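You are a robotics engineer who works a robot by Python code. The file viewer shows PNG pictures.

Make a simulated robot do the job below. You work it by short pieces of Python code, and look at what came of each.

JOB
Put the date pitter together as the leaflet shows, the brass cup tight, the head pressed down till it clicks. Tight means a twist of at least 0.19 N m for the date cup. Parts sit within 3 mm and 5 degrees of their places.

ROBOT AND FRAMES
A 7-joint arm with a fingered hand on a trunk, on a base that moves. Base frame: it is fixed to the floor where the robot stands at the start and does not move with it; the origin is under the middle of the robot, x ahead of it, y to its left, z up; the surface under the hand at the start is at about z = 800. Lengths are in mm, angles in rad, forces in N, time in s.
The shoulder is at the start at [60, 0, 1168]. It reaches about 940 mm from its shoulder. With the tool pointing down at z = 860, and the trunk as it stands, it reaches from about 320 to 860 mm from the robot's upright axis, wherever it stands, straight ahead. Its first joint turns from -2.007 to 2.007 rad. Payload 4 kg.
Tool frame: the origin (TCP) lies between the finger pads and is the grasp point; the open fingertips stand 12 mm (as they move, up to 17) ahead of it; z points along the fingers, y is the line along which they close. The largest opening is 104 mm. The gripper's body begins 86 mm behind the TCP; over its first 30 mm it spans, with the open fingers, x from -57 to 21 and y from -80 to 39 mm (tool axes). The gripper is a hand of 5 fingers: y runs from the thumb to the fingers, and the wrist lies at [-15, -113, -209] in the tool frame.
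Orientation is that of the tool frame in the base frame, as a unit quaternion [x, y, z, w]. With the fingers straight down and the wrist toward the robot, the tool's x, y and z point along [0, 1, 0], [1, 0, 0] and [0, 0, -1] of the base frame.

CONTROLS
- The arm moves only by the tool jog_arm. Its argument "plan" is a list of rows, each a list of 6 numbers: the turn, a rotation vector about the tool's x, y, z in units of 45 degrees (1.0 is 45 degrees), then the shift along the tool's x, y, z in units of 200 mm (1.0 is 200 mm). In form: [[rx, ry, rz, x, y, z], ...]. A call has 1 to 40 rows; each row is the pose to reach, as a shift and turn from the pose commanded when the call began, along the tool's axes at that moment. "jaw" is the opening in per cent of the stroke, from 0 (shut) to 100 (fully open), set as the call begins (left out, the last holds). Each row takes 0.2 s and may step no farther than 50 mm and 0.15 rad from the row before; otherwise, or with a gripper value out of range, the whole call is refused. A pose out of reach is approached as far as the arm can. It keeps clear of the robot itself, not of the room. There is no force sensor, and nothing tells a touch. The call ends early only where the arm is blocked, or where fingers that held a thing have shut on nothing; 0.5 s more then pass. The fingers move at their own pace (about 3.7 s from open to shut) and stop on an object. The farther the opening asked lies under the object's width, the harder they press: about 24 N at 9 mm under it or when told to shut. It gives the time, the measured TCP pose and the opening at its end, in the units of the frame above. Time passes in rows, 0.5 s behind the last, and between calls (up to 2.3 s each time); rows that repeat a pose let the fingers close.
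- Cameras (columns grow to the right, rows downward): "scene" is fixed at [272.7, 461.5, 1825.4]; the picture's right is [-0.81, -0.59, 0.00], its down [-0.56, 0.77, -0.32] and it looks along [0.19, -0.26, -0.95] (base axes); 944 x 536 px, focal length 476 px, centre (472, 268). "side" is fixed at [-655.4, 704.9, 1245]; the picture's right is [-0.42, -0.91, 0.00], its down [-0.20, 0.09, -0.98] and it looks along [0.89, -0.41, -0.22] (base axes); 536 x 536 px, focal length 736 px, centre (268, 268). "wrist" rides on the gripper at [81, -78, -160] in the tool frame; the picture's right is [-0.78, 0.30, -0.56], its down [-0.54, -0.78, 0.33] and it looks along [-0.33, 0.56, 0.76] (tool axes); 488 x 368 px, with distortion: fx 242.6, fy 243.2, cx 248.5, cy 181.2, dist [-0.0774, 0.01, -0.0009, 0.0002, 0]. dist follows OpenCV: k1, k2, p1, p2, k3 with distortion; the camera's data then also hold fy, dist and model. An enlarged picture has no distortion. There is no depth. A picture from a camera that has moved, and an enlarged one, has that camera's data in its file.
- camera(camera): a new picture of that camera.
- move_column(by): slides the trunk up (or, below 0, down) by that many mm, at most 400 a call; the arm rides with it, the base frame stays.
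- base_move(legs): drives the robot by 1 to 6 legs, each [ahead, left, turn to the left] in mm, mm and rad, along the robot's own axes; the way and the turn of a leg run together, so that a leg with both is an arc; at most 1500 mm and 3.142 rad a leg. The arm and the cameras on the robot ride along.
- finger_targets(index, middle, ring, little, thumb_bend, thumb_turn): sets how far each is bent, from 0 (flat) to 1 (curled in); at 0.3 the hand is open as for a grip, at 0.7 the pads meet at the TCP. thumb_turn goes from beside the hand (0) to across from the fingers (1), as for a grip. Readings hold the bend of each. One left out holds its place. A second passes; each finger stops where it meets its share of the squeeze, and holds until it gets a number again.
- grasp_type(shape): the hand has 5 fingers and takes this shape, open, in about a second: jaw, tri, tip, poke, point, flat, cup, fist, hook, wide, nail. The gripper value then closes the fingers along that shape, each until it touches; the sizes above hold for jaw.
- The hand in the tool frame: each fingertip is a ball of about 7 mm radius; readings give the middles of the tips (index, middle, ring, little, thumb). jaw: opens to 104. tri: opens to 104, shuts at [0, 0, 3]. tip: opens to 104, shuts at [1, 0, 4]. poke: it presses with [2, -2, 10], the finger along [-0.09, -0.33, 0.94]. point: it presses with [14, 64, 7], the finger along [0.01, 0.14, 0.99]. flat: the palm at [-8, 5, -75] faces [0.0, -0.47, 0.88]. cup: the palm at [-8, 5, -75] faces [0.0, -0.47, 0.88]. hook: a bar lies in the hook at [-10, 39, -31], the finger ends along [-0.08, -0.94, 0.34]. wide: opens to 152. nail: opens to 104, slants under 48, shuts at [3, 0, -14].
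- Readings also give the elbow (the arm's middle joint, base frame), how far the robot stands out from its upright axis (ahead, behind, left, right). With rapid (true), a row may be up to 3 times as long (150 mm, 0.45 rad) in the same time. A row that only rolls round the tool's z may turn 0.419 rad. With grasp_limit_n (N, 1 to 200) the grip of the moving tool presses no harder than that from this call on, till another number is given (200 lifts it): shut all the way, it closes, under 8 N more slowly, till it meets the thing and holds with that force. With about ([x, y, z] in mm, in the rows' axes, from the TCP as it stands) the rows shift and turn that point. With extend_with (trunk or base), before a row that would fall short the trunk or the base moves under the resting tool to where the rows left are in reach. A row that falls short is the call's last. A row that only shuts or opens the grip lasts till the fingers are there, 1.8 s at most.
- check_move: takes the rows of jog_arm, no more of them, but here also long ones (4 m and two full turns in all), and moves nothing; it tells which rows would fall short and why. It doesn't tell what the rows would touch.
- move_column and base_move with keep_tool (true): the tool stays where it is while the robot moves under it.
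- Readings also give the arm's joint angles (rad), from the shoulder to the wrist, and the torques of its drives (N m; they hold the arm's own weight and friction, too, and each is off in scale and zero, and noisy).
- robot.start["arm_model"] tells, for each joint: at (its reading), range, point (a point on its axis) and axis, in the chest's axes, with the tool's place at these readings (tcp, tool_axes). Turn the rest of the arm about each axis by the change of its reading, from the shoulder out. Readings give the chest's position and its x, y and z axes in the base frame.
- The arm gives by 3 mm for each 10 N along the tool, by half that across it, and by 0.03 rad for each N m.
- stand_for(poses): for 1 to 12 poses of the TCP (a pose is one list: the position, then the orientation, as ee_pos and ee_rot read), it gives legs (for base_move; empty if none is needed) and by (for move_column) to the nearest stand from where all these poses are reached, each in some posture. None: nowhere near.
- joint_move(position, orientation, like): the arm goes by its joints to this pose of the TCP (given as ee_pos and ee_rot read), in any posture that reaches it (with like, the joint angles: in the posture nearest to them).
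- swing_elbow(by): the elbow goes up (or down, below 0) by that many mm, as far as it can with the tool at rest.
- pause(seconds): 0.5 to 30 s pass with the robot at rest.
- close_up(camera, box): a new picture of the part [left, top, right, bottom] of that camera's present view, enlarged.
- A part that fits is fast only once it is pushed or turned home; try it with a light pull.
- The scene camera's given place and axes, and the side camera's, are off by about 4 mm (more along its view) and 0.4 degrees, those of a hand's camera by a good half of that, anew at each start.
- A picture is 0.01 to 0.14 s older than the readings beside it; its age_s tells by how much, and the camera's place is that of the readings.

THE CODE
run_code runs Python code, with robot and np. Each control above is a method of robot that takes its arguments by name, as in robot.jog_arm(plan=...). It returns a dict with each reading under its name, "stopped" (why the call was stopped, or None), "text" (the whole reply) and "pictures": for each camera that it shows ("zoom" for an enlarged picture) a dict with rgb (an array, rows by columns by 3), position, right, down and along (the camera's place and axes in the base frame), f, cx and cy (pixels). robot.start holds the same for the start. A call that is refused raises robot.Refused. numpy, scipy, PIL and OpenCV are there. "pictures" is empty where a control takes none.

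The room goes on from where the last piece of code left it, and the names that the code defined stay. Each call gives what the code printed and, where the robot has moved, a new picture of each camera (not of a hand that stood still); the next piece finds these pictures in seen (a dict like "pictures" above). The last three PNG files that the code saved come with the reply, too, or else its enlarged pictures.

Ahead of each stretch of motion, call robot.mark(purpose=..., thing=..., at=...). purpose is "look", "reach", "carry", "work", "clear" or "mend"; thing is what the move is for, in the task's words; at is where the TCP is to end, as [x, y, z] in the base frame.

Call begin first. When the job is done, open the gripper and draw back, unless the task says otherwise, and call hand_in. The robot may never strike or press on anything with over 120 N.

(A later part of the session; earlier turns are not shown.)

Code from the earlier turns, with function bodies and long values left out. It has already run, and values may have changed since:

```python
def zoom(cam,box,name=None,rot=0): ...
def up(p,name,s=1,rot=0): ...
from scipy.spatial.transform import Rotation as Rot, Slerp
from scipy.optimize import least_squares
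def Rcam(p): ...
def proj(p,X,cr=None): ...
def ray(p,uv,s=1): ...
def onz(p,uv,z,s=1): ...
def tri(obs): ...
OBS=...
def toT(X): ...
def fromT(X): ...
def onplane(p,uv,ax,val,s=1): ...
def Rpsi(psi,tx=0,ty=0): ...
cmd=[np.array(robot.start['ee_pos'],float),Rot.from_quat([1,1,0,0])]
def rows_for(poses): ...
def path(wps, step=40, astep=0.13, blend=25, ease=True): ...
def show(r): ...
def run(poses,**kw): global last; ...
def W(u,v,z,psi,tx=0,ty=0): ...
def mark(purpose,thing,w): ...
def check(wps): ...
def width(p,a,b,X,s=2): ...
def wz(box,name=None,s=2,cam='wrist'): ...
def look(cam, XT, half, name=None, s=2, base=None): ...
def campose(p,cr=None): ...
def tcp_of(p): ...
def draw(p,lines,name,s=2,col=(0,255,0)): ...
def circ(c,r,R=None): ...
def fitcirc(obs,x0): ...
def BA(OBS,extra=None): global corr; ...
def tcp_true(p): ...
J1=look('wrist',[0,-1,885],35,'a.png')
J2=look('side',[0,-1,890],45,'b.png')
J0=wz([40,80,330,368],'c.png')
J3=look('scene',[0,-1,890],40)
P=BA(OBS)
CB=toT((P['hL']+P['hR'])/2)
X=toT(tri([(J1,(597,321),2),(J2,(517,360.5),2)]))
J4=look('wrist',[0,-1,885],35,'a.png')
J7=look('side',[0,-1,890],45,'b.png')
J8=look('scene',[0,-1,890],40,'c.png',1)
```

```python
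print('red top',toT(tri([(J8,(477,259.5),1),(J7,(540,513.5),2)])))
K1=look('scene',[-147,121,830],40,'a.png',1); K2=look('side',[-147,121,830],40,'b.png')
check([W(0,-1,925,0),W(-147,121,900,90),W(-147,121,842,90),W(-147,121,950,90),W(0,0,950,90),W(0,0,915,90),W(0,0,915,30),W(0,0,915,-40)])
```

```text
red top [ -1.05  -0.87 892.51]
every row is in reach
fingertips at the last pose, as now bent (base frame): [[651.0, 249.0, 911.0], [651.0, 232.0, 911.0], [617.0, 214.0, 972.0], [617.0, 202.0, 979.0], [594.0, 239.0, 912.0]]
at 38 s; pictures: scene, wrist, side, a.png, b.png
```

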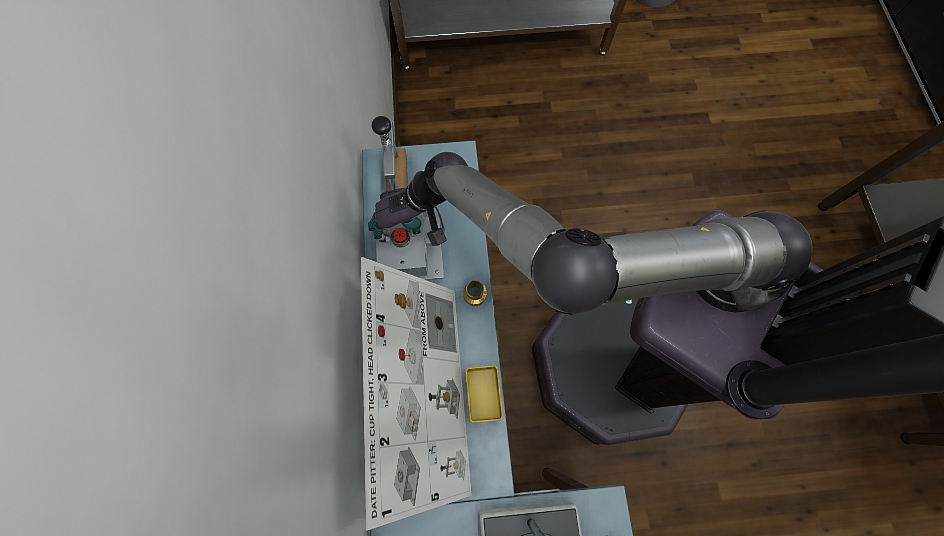

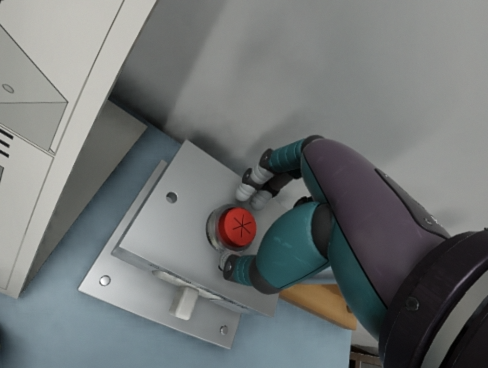

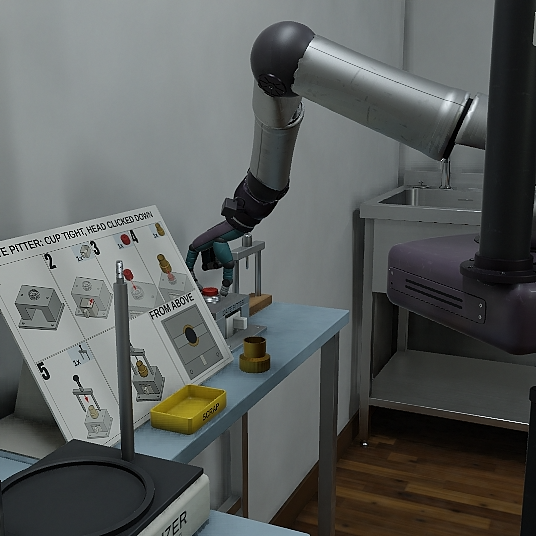

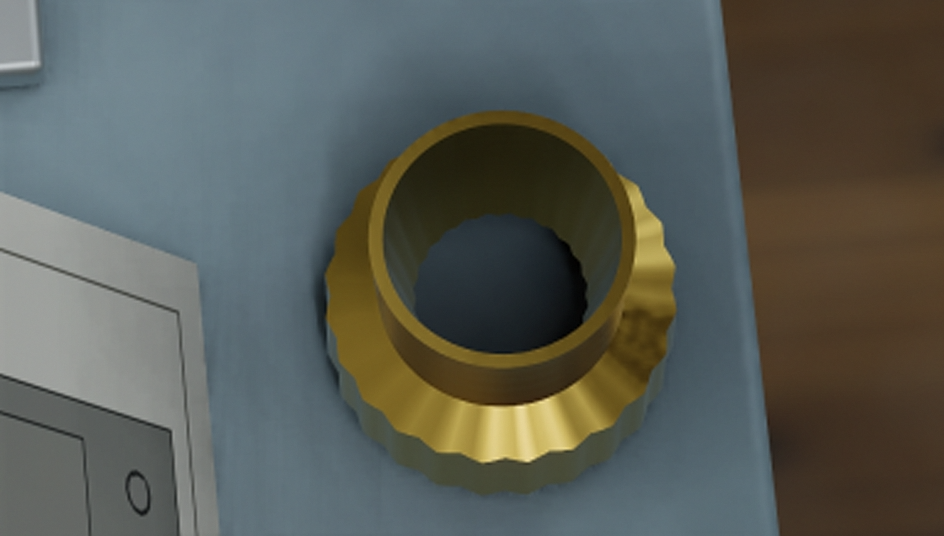

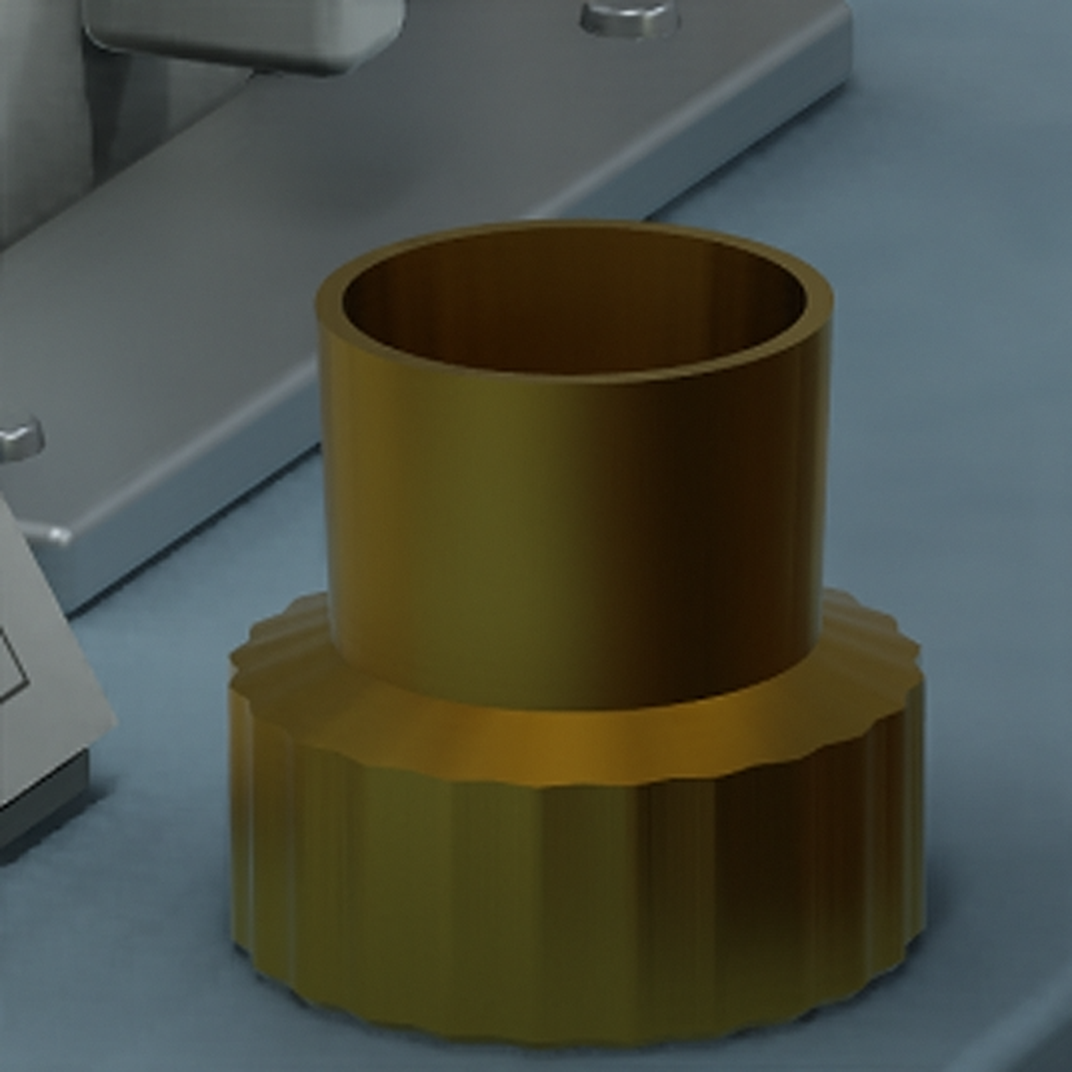

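```python
CUP=toT(tri([(K1,(501.5,239),1),(K2,(574.5,301),2)])); print(CUP)
def hand_spheres(w):
    h=w/2+7; S=[]
    for x in (10,-11): S+=[(x,h,4,8),(x*1.3,h+12,-10,9),(x*1.3,h*0.7+28,-35,10),(x*1.3,h*0.4+22,-60,11),(x*1.2,20,-82,14)]
    S+=[(-29,35,-48,10),(-29,10,-38,9),(-48,28,-45,10),(-42,5,-46,9),(-44,15,-80,15),(0,-h,3,8),(0,-h-9,-17,11),(0,-h*0.6-24,-50,14),(0,-40,-85,24),(-18,-30,-115,40),(-15,-70,-155,40),(-15,-113,-209,45),(-15,-155,-265,52),(84.3,-83.6,-167.6,23),(45,-90,-172,12)]
    return np.array(S)
def dbox(X,lo,hi): return np.linalg.norm(np.maximum(np.maximum(np.array(lo)-X,X-np.array(hi)),0),axis=1)
def clear(poses,w,head=(9.5,-185.5,0)):
    S=hand_spheres(w); out={}
    for p,R in poses:
        X=toT(p+R.apply(S[:,:3])); a=np.radians(60); Y=X-[-105,108,804]
        Y=np.c_[Y[:,0]*np.cos(a)+Y[:,2]*np.sin(a),Y[:,1],-Y[:,0]*np.sin(a)+Y[:,2]*np.cos(a)]; Hh=X-head
        for n,d in (('leaflet',dbox(Y,[0,0,-60],[302,450,0])),('wall',94-X[:,0]),('base',dbox(X,[-50,-71,800],[54,70,869])),('bar',dbox(Hh,[-12,-70,820],[12,70,938])),('knob',dbox(np.c_[np.hypot(Hh[:,0],Hh[:,1]),Hh[:,2]],[0,1008],[20,1032])),('stem',dbox(np.c_[np.hypot(Hh[:,0],Hh[:,1]),Hh[:,2]],[0,938],[11,1010]))):
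            out[n]=round(float(min(out.get(n,1e9),(d-S[:,3]).min())))
    return out
pp=path([W(0,-1,925,0),W(-135,25,925,55),W(CUP[0],CUP[1],895,90),W(CUP[0],CUP[1],872,90)],step=36,astep=0.145,blend=22)
print(len(pp),clear(pp,56),clear([W(CUP[0],CUP[1],841,90)],56))
print([(a,clear([W(0,0,911,a)],52)) for a in (90,60,30,0,-30,-40)])
if min(clear(pp,56).values())>8:
    mark('reach','brass cup',W(CUP[0],CUP[1],841,90))
    r=run(pp,jaw=54,grasp_limit_n=200)
    K3=look('wrist',CUP,45,'a.png'); K4=look('side',CUP+[0,0,20],70,'b.png'); K0=wz([150,150,440,368],'c.png'); K3['view']=K0['view']='v11'; print(tcp_of(K3))
```

```text
[-150.86  122.09  849.17]
15 {'leaflet': 45, 'wall': 31, 'base': 26, 'bar': 58, 'knob': 107, 'stem': 114} {'leaflet': 29, 'wall': 178, 'base': 75, 'bar': 169, 'knob': 153, 'stem': 170}
[(90, {'leaflet': 47, 'wall': 27, 'base': 30, 'bar': 61, 'knob': 58, 'stem': 79}), (60, {'leaflet': 47, 'wall': 28, 'base': 30, 'bar': 69, 'knob': 67, 'stem': 84}), (30, {'leaflet': 61, 'wall': 33, 'base': 30, 'bar': 75, 'knob': 95, 'stem': 107}), (0, {'leaflet': 82, 'wall': 33, 'base': 30, 'bar': 60, 'knob': 108, 'stem': 116}), (-30, {'leaflet': 50, 'wall': 33, 'base': 30, 'bar': 53, 'knob': 107, 'stem': 109}), (-40, {'leaflet': 32, 'wall': 36, 'base': 30, 'bar': 54, 'knob': 111, 'stem': 111})]
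t 41.5 stopped None | T pos [-150.39  121.97  873.4 ] cmd [-150.86  122.09  872.  ] rot err(T,deg) [0.15 0.07 0.26] w 53.8
  tips [[8.6, 35.2, 4.0], [-7.9, 34.9, 4.1], [-26.0, -7.1, -56.6], [-36.6, -7.6, -61.7], [-0.4, -36.3, 3.4]] bend [0.49, 0.48, 0.95, 0.96, 0.5, 1.0]
  q [-0.89, 1.169, -0.824, 1.593, -1.792, -1.478, 0.37] tau [1.02, -18.4, -4.18, -2.8, 0.43, -0.95, 0.03]
[-150.37  122.69  873.13]
at 41 s; pictures: scene, wrist, side, a.png, b.png, c.png
```

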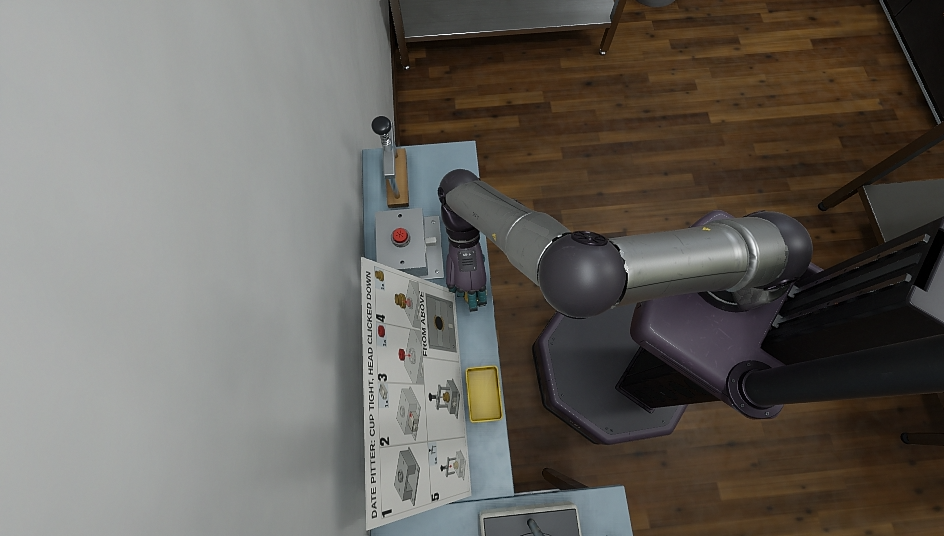

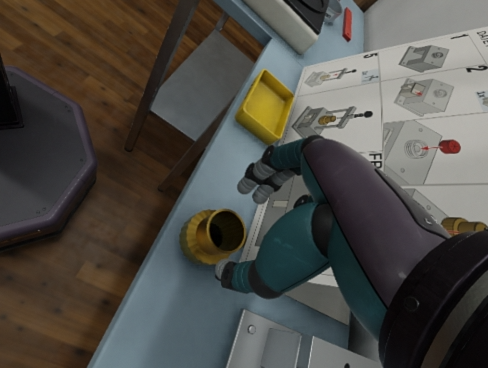

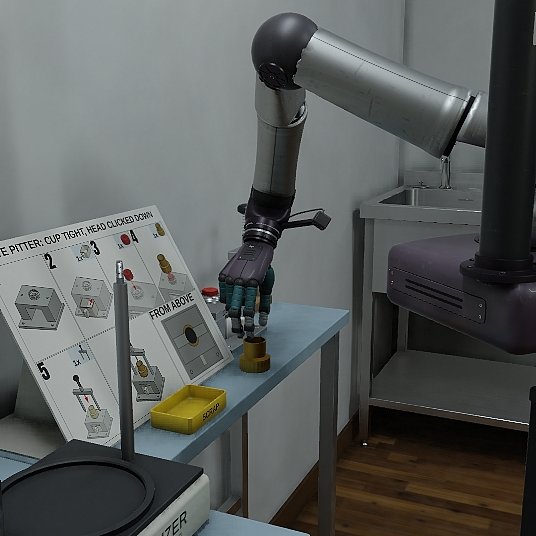

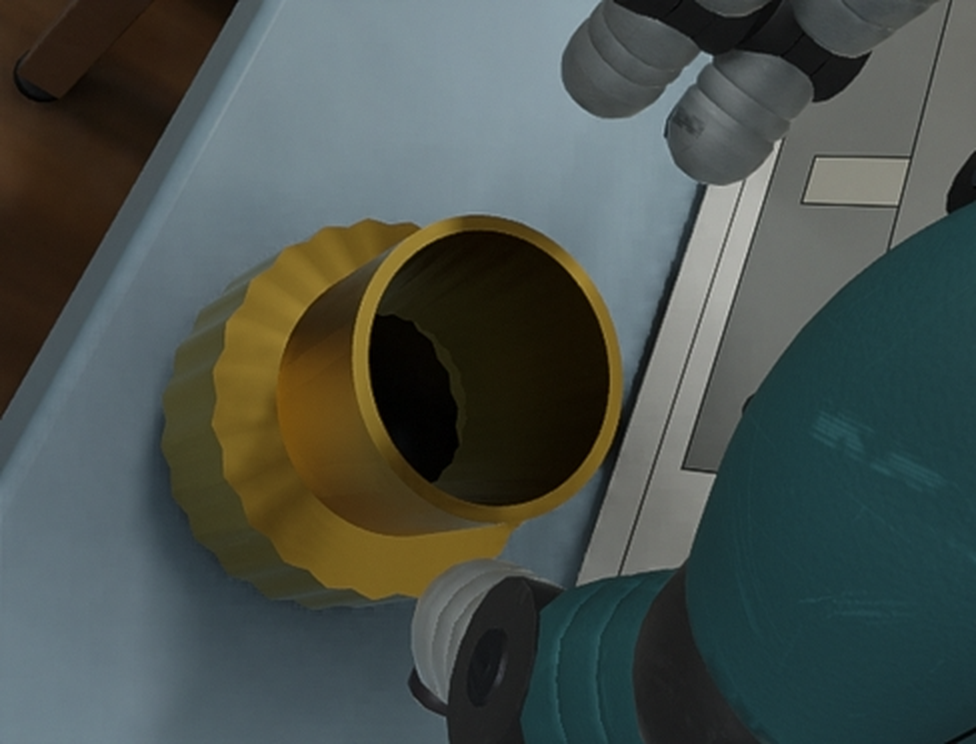

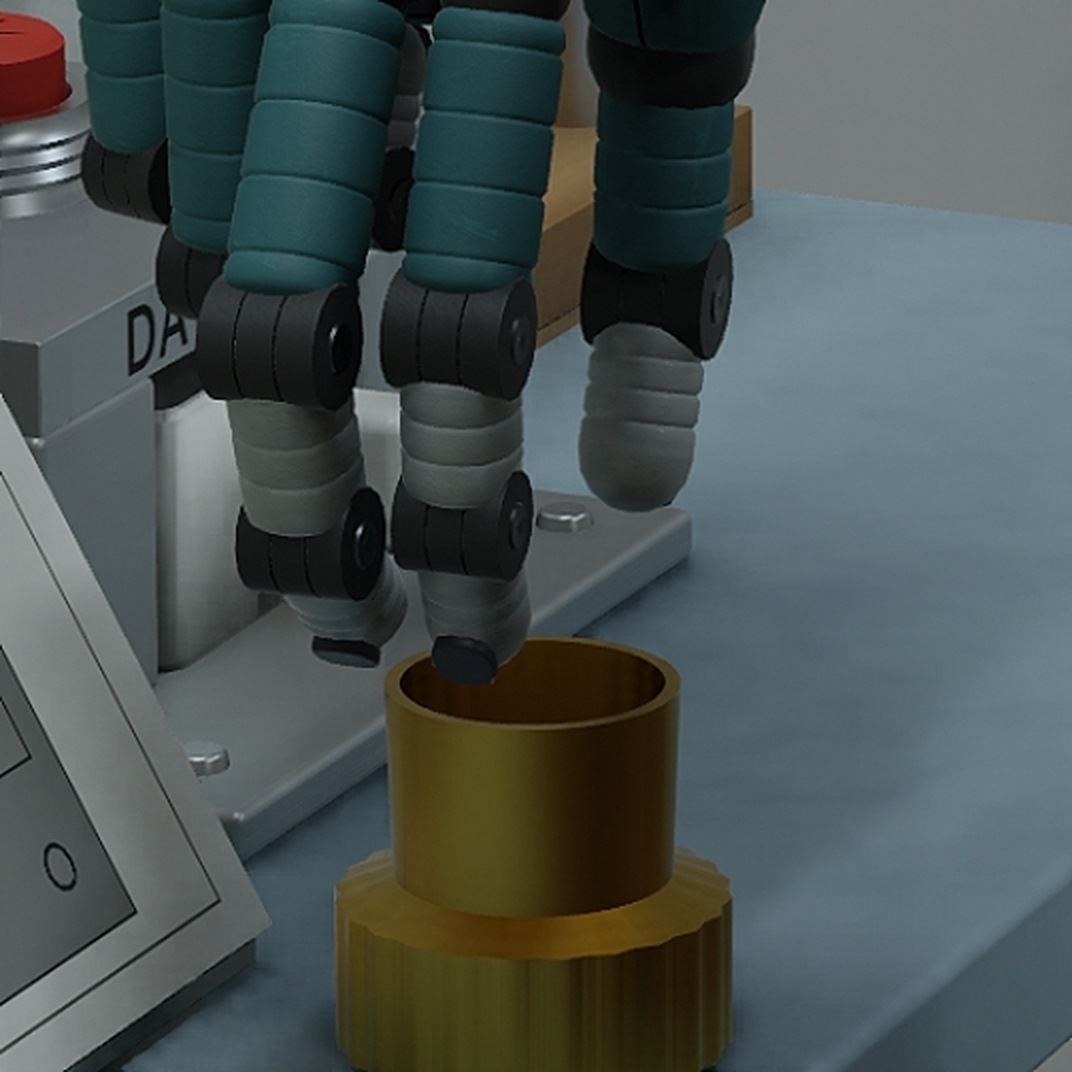

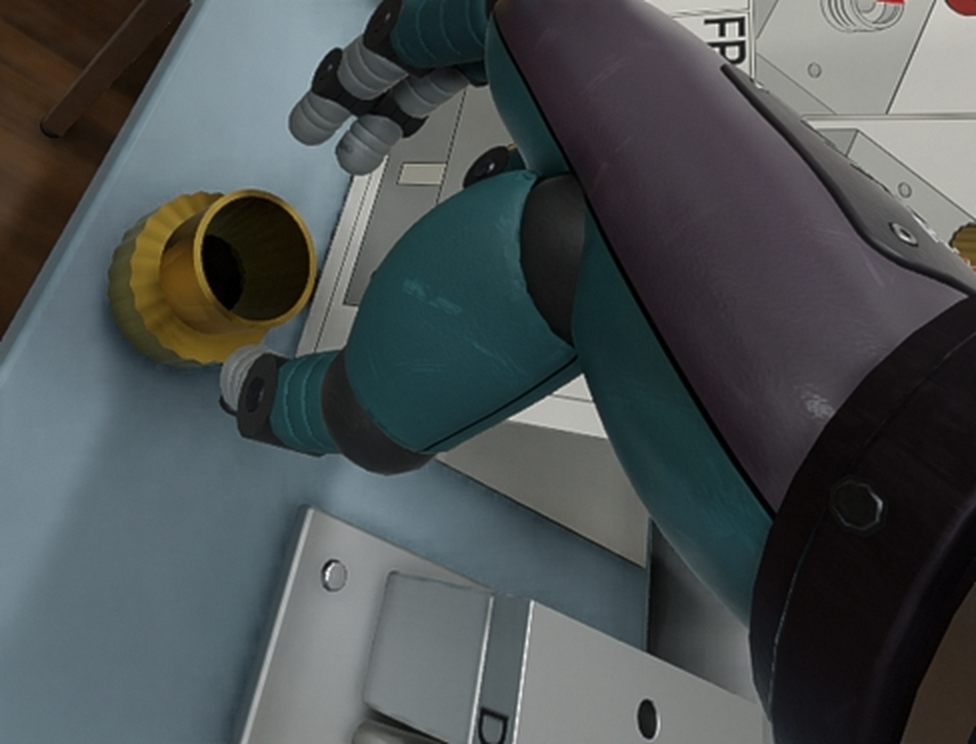

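```python
for n,uv in {'FL':(532,601),'hL':(649,718.5),'bL':(337,575)}.items(): OBS[n].append((K0,uv,2))
OBS['cup2']=[(K1,(501.5,239),1),(K2,(574.5,301),2),(K3,(488,366),2)]
P=BA(OBS); CB=toT((P['hL']+P['hR'])/2); CUP=toT(P['cup2']); print('centre',CB,'cup',CUP,'tcp',tcp_true(K3))
e=tcp_true(K3)-toT(cmd[0]); print(e)
r=run(path([W(CUP[0]-e[0],CUP[1]-e[1],840,90)],step=22))
r=run([tuple(cmd)],jaw=16)
K5=look('wrist',CUP-[0,0,15],45,'a.png'); K6=look('side',CUP-[0,0,15],45,'b.png'); print(tcp_of(K5))
```

```text
cost 73.48960719237854 271 3.3261212247244067
scene [-0.28  0.11 -0.07] [ 0.32  0.16 -9.73]
side [-0.03 -0.08  0.06] [0.4  2.05 7.28]
wrist [-0.04 -0.04  0.  ] [1.53 1.12 1.6 ]
v9 [ 0.05 -0.   -0.01] [ 0.19 -0.18  0.83]
centre [ -0.64  -0.51 869.56] cup [-150.86  121.94  849.03] tcp [-150.3   122.5   873.61]
[0.55 0.41 1.61]
t 42.7 stopped None | T pos [-151.96  120.95  840.1 ] cmd [-151.41  121.53  840.  ] rot err(T,deg) [0.15 0.07 0.26] w 53.8
  tips [[8.6, 35.2, 4.0], [-7.9, 34.9, 4.1], [-26.0, -7.1, -56.6], [-36.6, -7.6, -61.7], [-0.4, -36.3, 3.4]] bend [0.49, 0.48, 0.95, 0.96, 0.5, 1.0]
  q [-0.864, 1.234, -0.785, 1.571, -1.758, -1.442, 0.339] tau [0.53, -18.58, -4.07, -2.65, 0.43, -0.97, 0.15]
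t 44.1 stopped None | T pos [-152.03  121.02  839.8 ] cmd [-151.41  121.53  840.  ] rot err(T,deg) [0.15 0.07 0.15] w 29.6
  tips [[9.2, 21.7, 4.0], [-8.2, 22.9, 3.8], [-25.6, -7.8, -62.2], [-36.4, -7.2, -66.5], [-0.3, -21.7, 2.7]] bend [0.59, 0.58, 1.0, 1.0, 0.58, 1.0]
  q [-0.864, 1.234, -0.785, 1.571, -1.758, -1.442, 0.339] tau [0.67, -20.02, -4.19, -2.69, 0.37, -1.22, 0.12]
[-150.53  121.14  839.05]
at 44 s; pictures: scene, wrist, side, a.png, b.png
```

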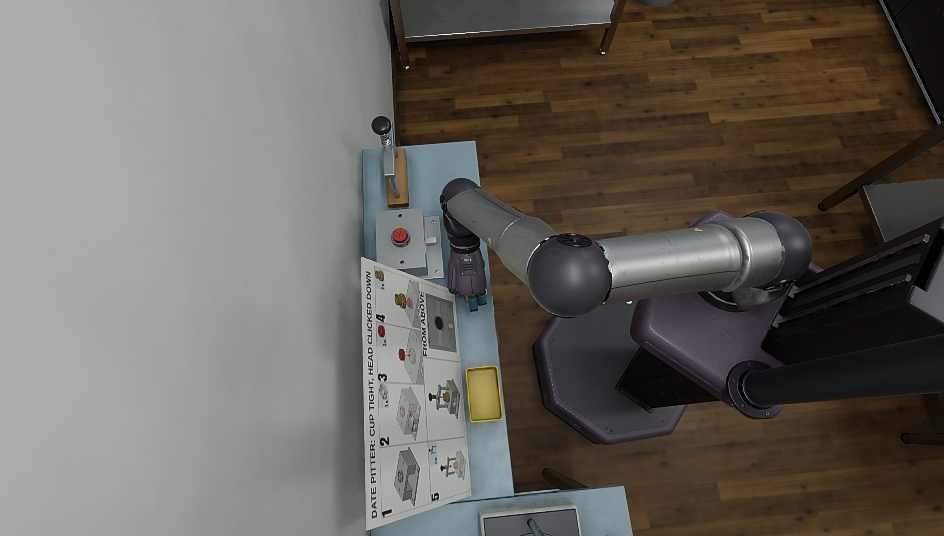

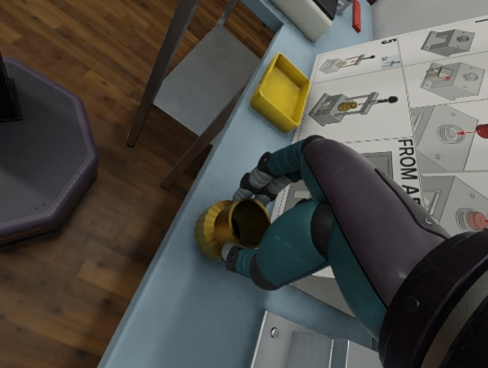

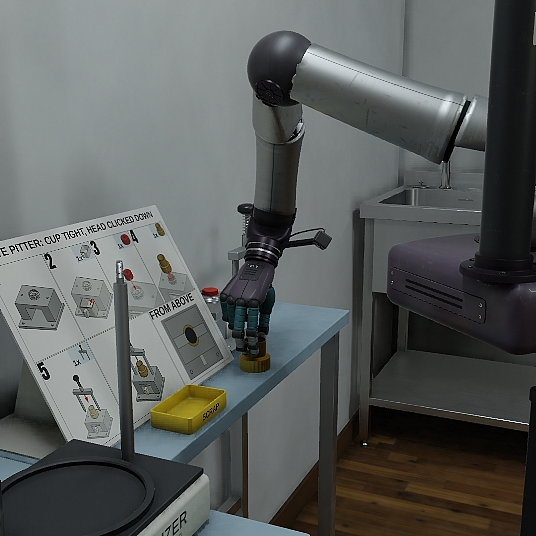

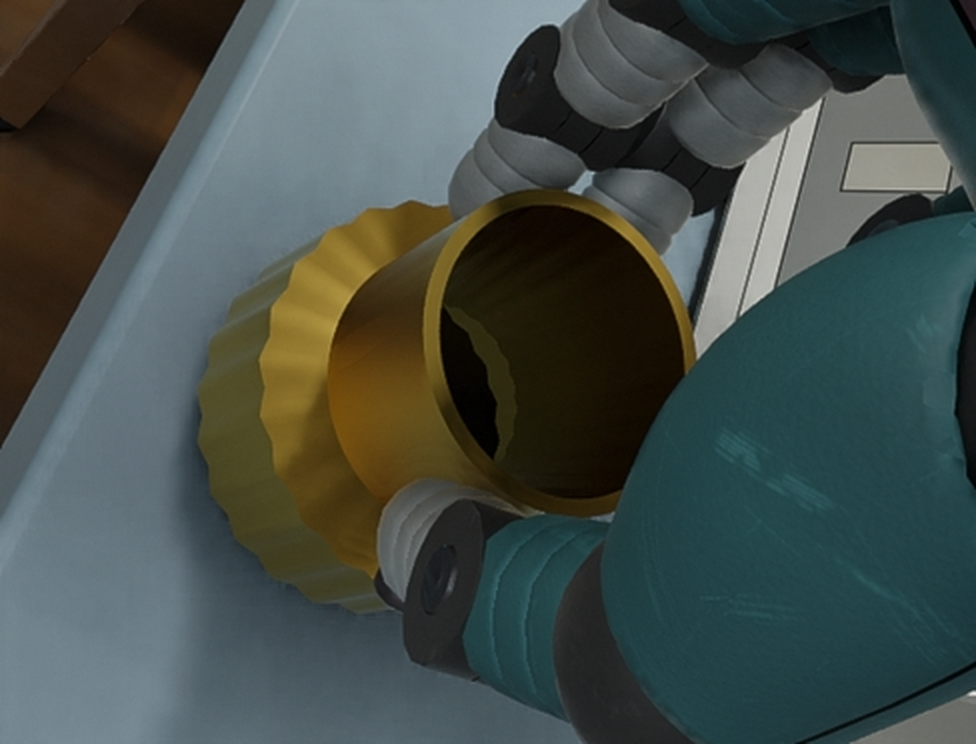

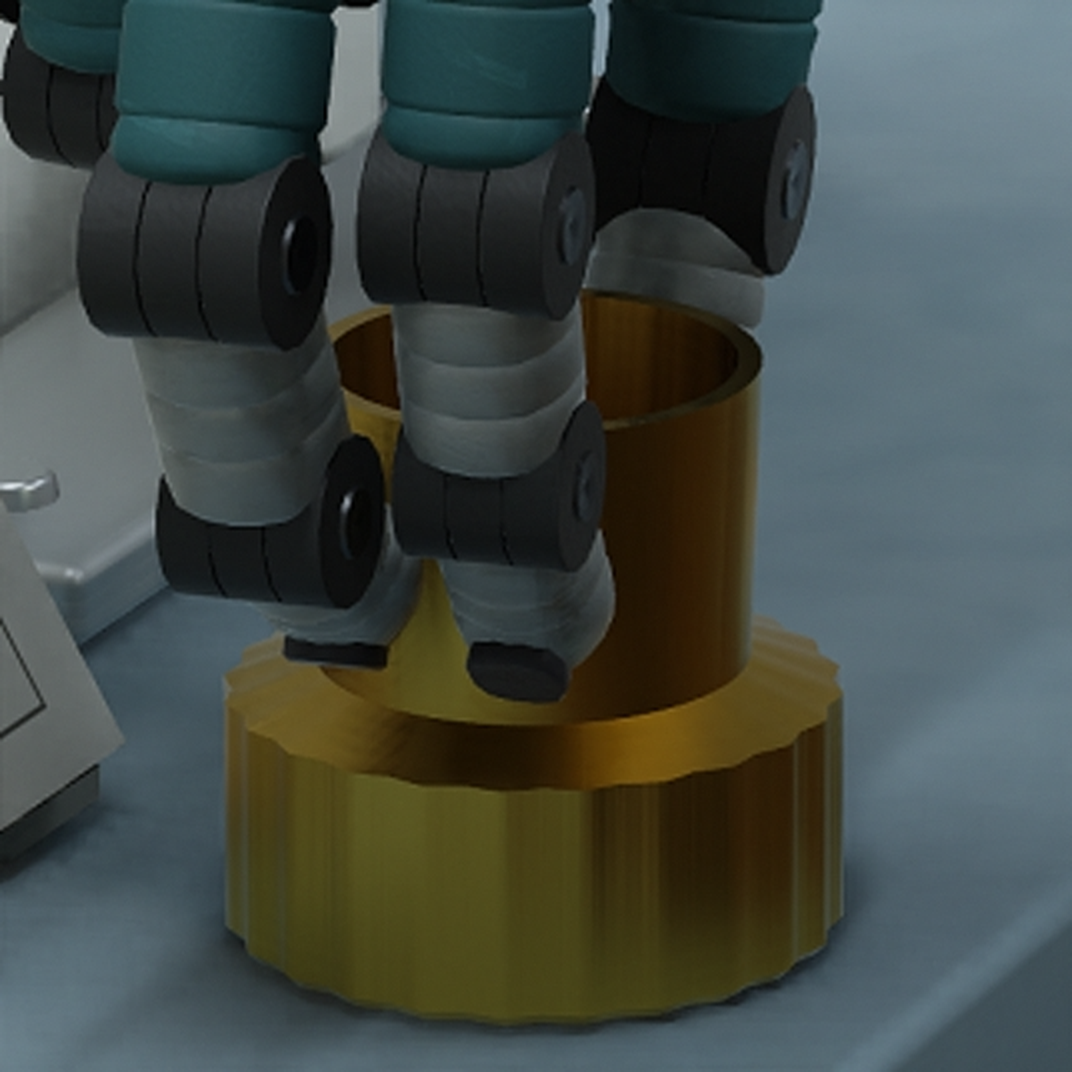

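```python
pp=path([W(-151.4,118,880,90),W(-120,25,950,90),W(-1,-1,950,90),W(-1,-1,932,90)],step=34,blend=25)
c=clear(pp,30); print(len(pp),c)
if min(c.values())>15:
    mark('carry','brass cup',W(-1,-1,915,90))
    r=run(pp)
    L1=look('wrist',[0,0,910],50,'a.png'); L2=look('side',[0,0,910],50,'b.png'); print(tcp_of(L1))
    L0=wz([40,80,330,368],'c.png'); L0['view']=L1['view']='v12'
    L3=look('scene',[0,0,900],40)
```

```text
11 {'leaflet': 36, 'wall': 28, 'base': 51, 'bar': 73, 'knob': 69, 'stem': 89}
t 46.8 stopped None | T pos [ -0.58  -3.58 930.1 ] cmd [ -1.  -1. 932.] rot err(T,deg) [0.08 0.21 0.15] w 29.4
  tips [[9.2, 21.7, 4.0], [-8.2, 22.9, 3.8], [-25.6, -3.3, -65.9], [-36.8, -5.8, -71.1], [-0.3, -21.7, 2.7]] bend [0.59, 0.58, 1.0, 1.0, 0.58, 1.0]
  q [-0.456, 1.407, -0.817, 0.588, -1.819, -1.759, 0.857] tau [0.95, -26.05, -2.18, -4.53, 0.82, -0.81, 0.05]
[  0.29  -2.18 930.84]
at 47 s; pictures: scene, wrist, side, a.png, b.png, c.png
```

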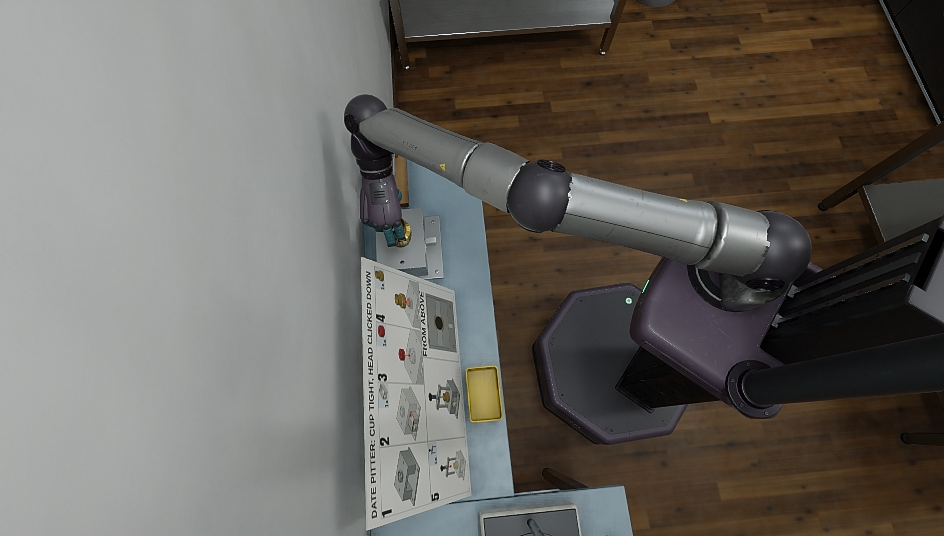

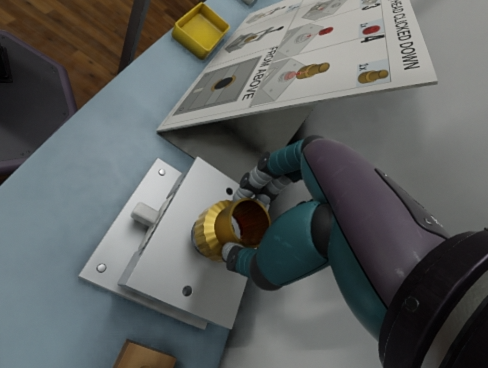

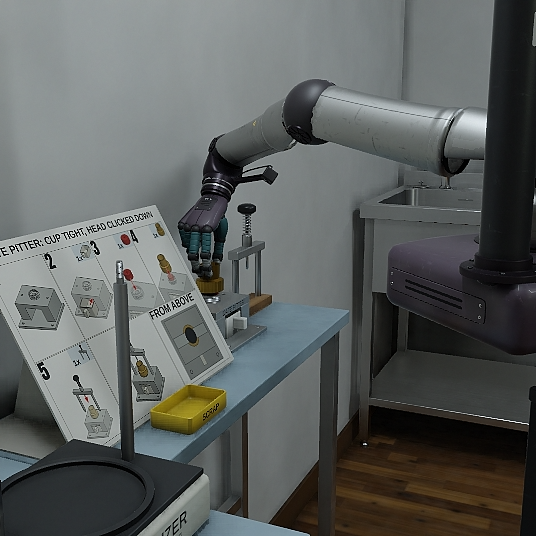

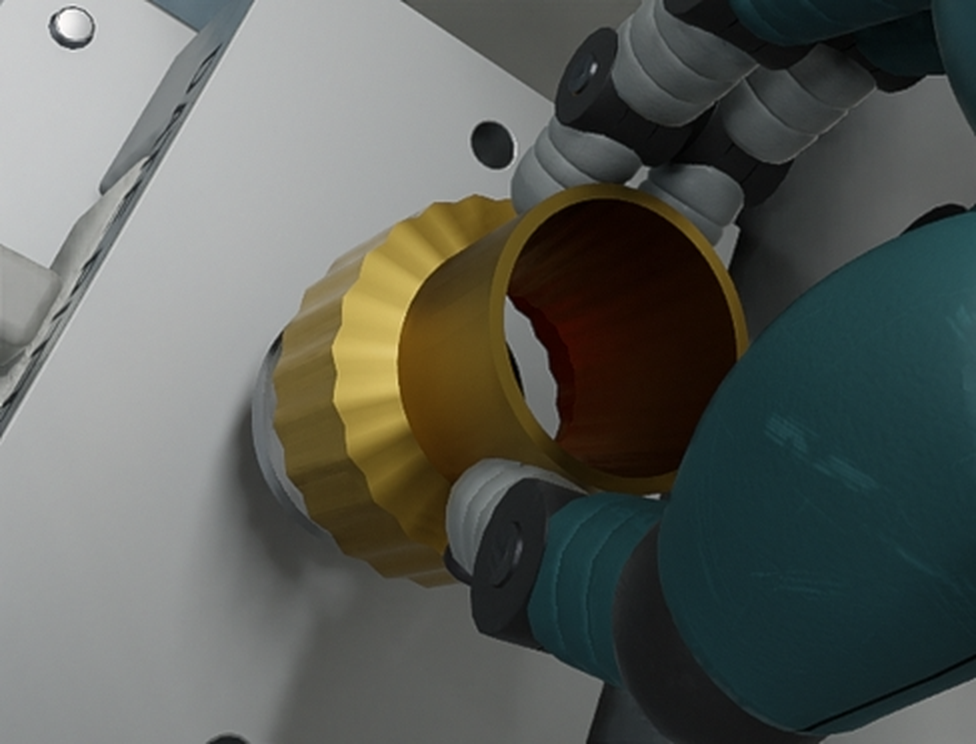

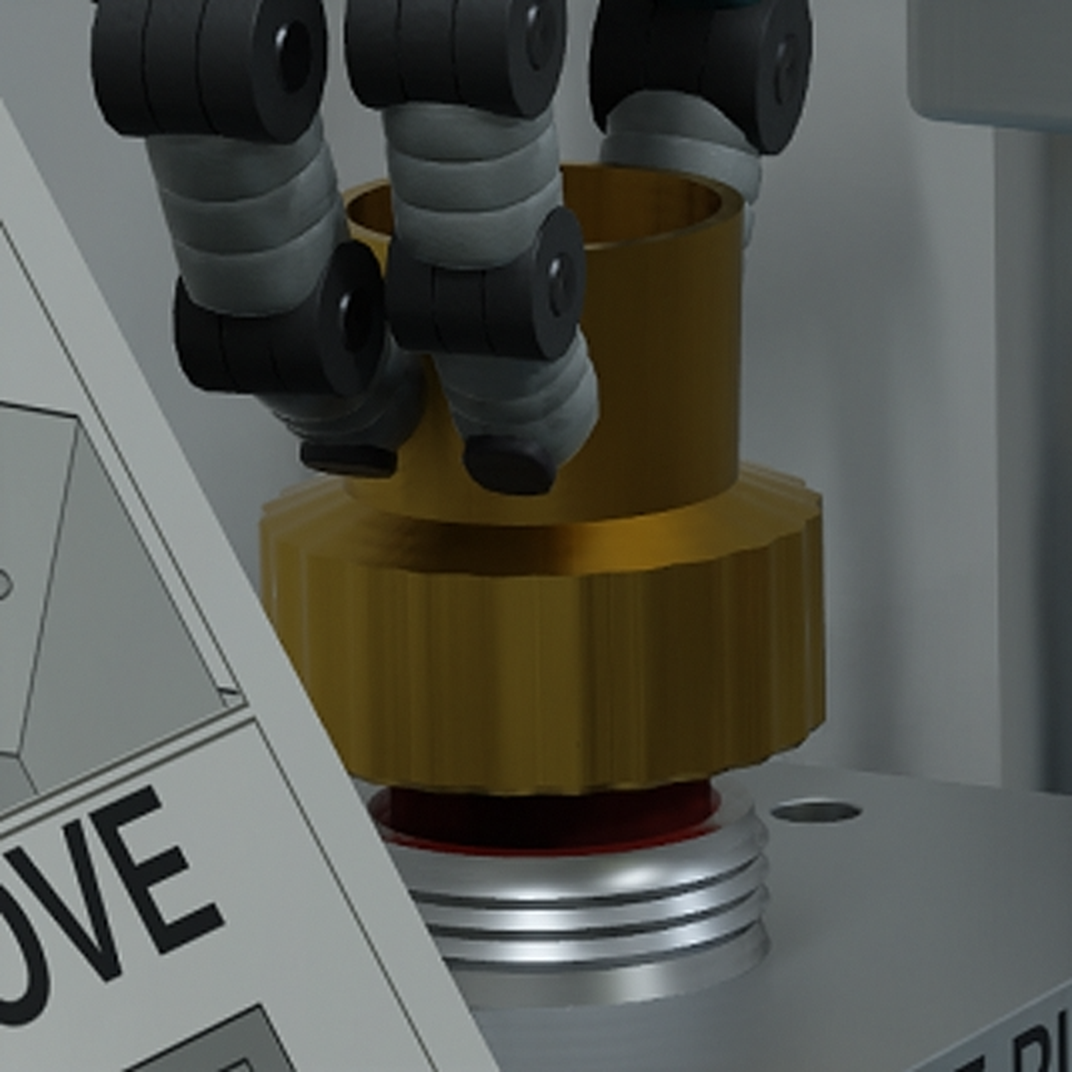

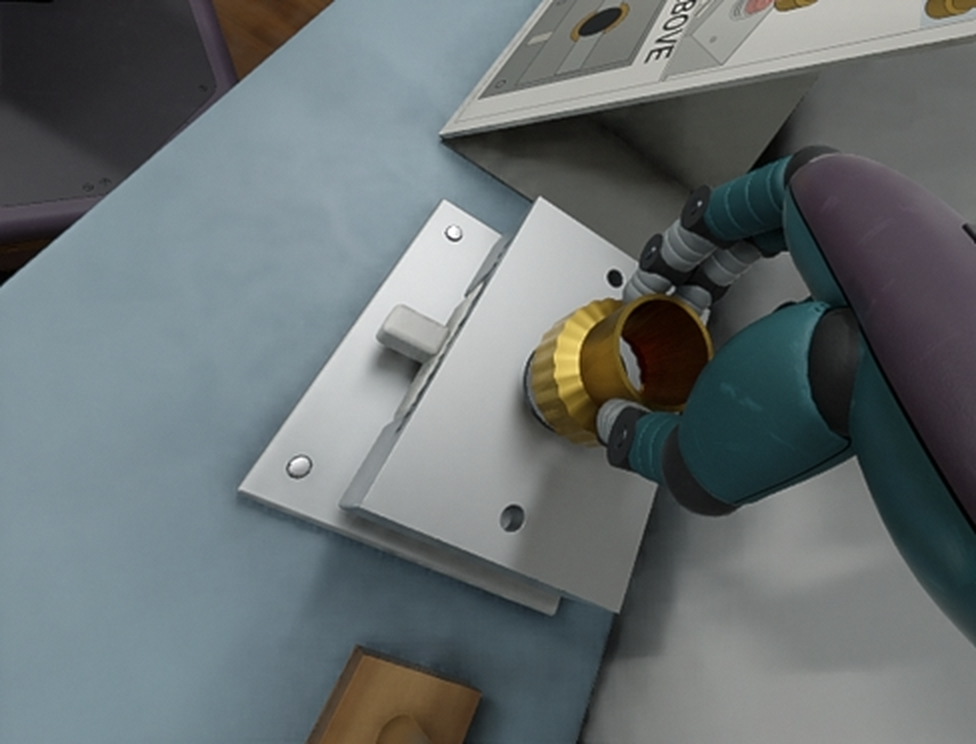

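```python
for n,uv in {'FR':(359,507),'FL':(540,196),'BR':(620,613),'hR':(512,517.5),'bR':(299,466),'wFL':(364,653),'wBL':(482,692)}.items(): OBS[n].append((L0,uv,2))
for n,uv in {'hL':(494.5,145.5),'bL':(74,25.5)}.items(): OBS[n].append((L1,uv,2))
P=BA(OBS); CB=toT((P['hL']+P['hR'])/2); print('centre',CB,'tcp',tcp_true(L0))
def cupc(x):
    R=Rot.from_rotvec([x[3],x[4],0]); return {n:circ(x[:3]+R.apply([0,0,h]),r,R) for n,(r,h) in {'to':(19.45,49.2),'ti':(17.45,49.2),'nb':(18.6,23.3),'rt':(26.2,20),'b':(26.2,0)}.items()}
def dpoly(uv,Q):
    a,b=Q[:-1],Q[1:]; d=b-a; t=np.clip(((uv-a)*d).sum(1)/(d*d).sum(1),0,1); e=uv-(a+t[:,None]*d); i=np.argmin((e*e).sum(1))
    return np.linalg.norm(e[i])*np.sign(d[i,0]*e[i,1]-d[i,1]*e[i,0])
def fitcup(obs,x0):
    def f(x):
        C=cupc(x); return [dpoly(np.array(uv,float)/s,proj(p,fromT(C[n]))) for p,s,D in obs for n in D for uv in D[n]]
    s=least_squares(f,x0,loss='soft_l1',x_scale=[1,1,1,.02,.02]); print(np.round(s.fun,1)); return s.x
x=fitcup([(L1,2,{'to':[(489,305),(600,183),(747,335),(625,493)],'ti':[(504,310),(602,198),(736,335),(630,477)],'nb':[(398,360),(420,287),(425,448)],'rt':[(335,380),(372,250),(390,515)],'b':[(275,400),(345,550),(305,295)]}),
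 (L2,2,{'to':[(744,205),(600,165),(600,250)],'ti':[(721,203),(349,208)],'nb':[(545,526)],'b':[(545,794),(825,716)],'rt':[(821,503),(261,522),(545,575)]})],np.array([0,0,892,0,0.]))
print(x[:3],x[:3]-CB,np.degrees(x[3:]))
draw(L1,list(cupc(x).values()),'a.png'); draw(L3,list(cupc(x).values())+[circ([CB[0],CB[1],869.5],21)],'b.png',1)
```

```text
cost 84.22173520881802 295 3.2617987422176093
scene [-0.3   0.1  -0.09] [  0.2    0.04 -10.56]
side [-0.01 -0.11  0.07] [0.63 2.27 6.51]
wrist [-0.01 -0.05 -0.  ] [1.35 0.94 1.2 ]
v9 [ 0.04 -0.02 -0.01] [ 0.72 -0.09  0.78]
centre [ -0.21  -0.3  869.72] tcp [ -1.03  -2.52 930.97]
[ 0.7 -0.4 -0.7 -0.4  0.5 -0.4 -0.3  0.   0.  -0.2 -1.2 -0.6 -0.  -0.3 -0.2  0.1 -0.3 -0.4  0.2 -0.2 -0.9 -0.3  0.   1.3  0.1  0.3 -0.6 -2.6]
[  0.23  -1.2  891.54] [ 0.45 -0.9  21.82] [0.15 0.04]
at 47 s; pictures: a.png, b.png
```

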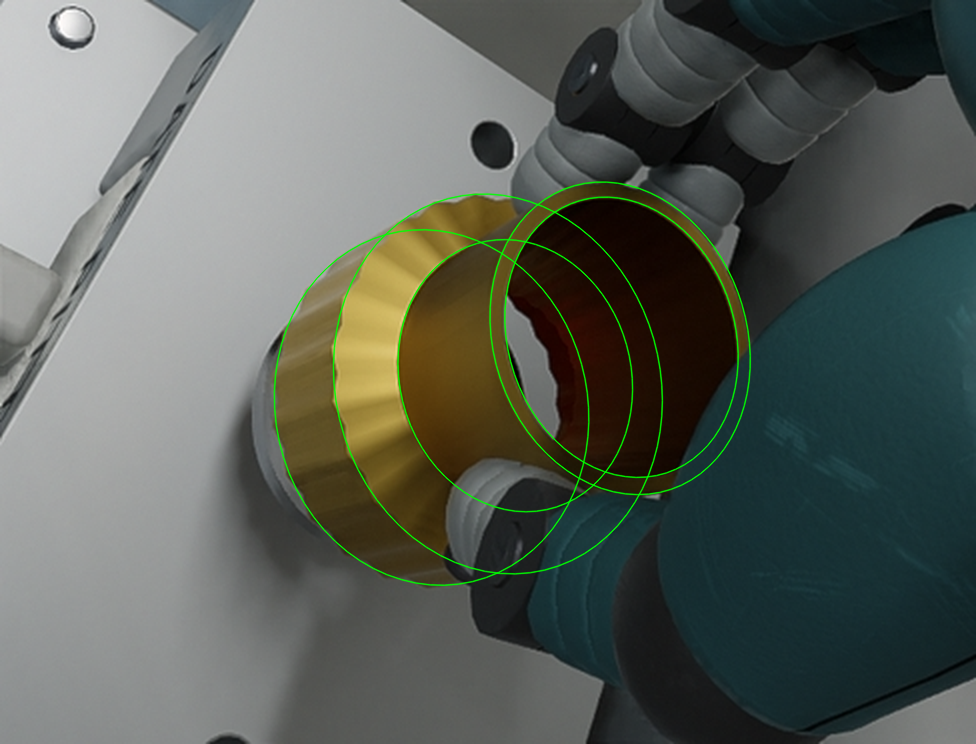

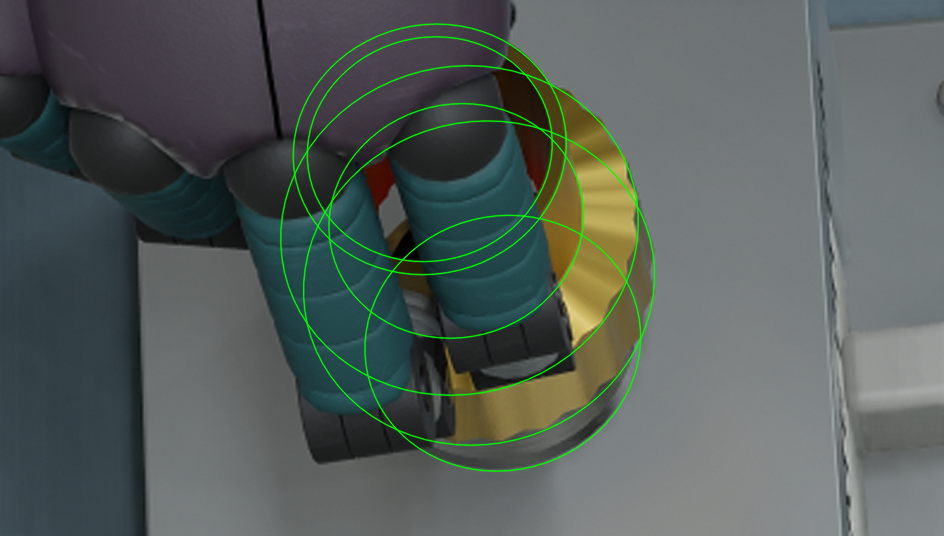

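```python
r=run([W(-1.4,-0.2,z,90) for z in (928,924.5,922,920,918.5)])
SB=[182,262,240,320]
def sidecup(name=None): return wz(SB,name,2,'side')
M1=look('wrist',[0,0,900],50,'a.png'); M2=sidecup('b.png'); print(tcp_of(M1))
```

```text
t 48.1 stopped None | T pos [ -1.46  -0.8  923.2 ] cmd [ -1.4  -0.2 918.5] rot err(T,deg) [ 0.03 -0.25  0.04] w 29.7
  tips [[8.6, 20.9, 2.5], [-8.7, 23.2, 2.3], [-25.6, -3.3, -65.9], [-36.8, -5.8, -71.1], [0.2, -23.1, 3.1]] bend [0.59, 0.58, 1.0, 1.0, 0.58, 1.0]
  q [-0.463, 1.412, -0.817, 0.606, -1.815, -1.742, 0.843] tau [-1.33, -18.52, -1.48, -2.73, 0.23, -0.84, 0.02]
[ -0.86  -0.08 923.68]
at 48 s; pictures: scene, wrist, side, a.png, b.png
```

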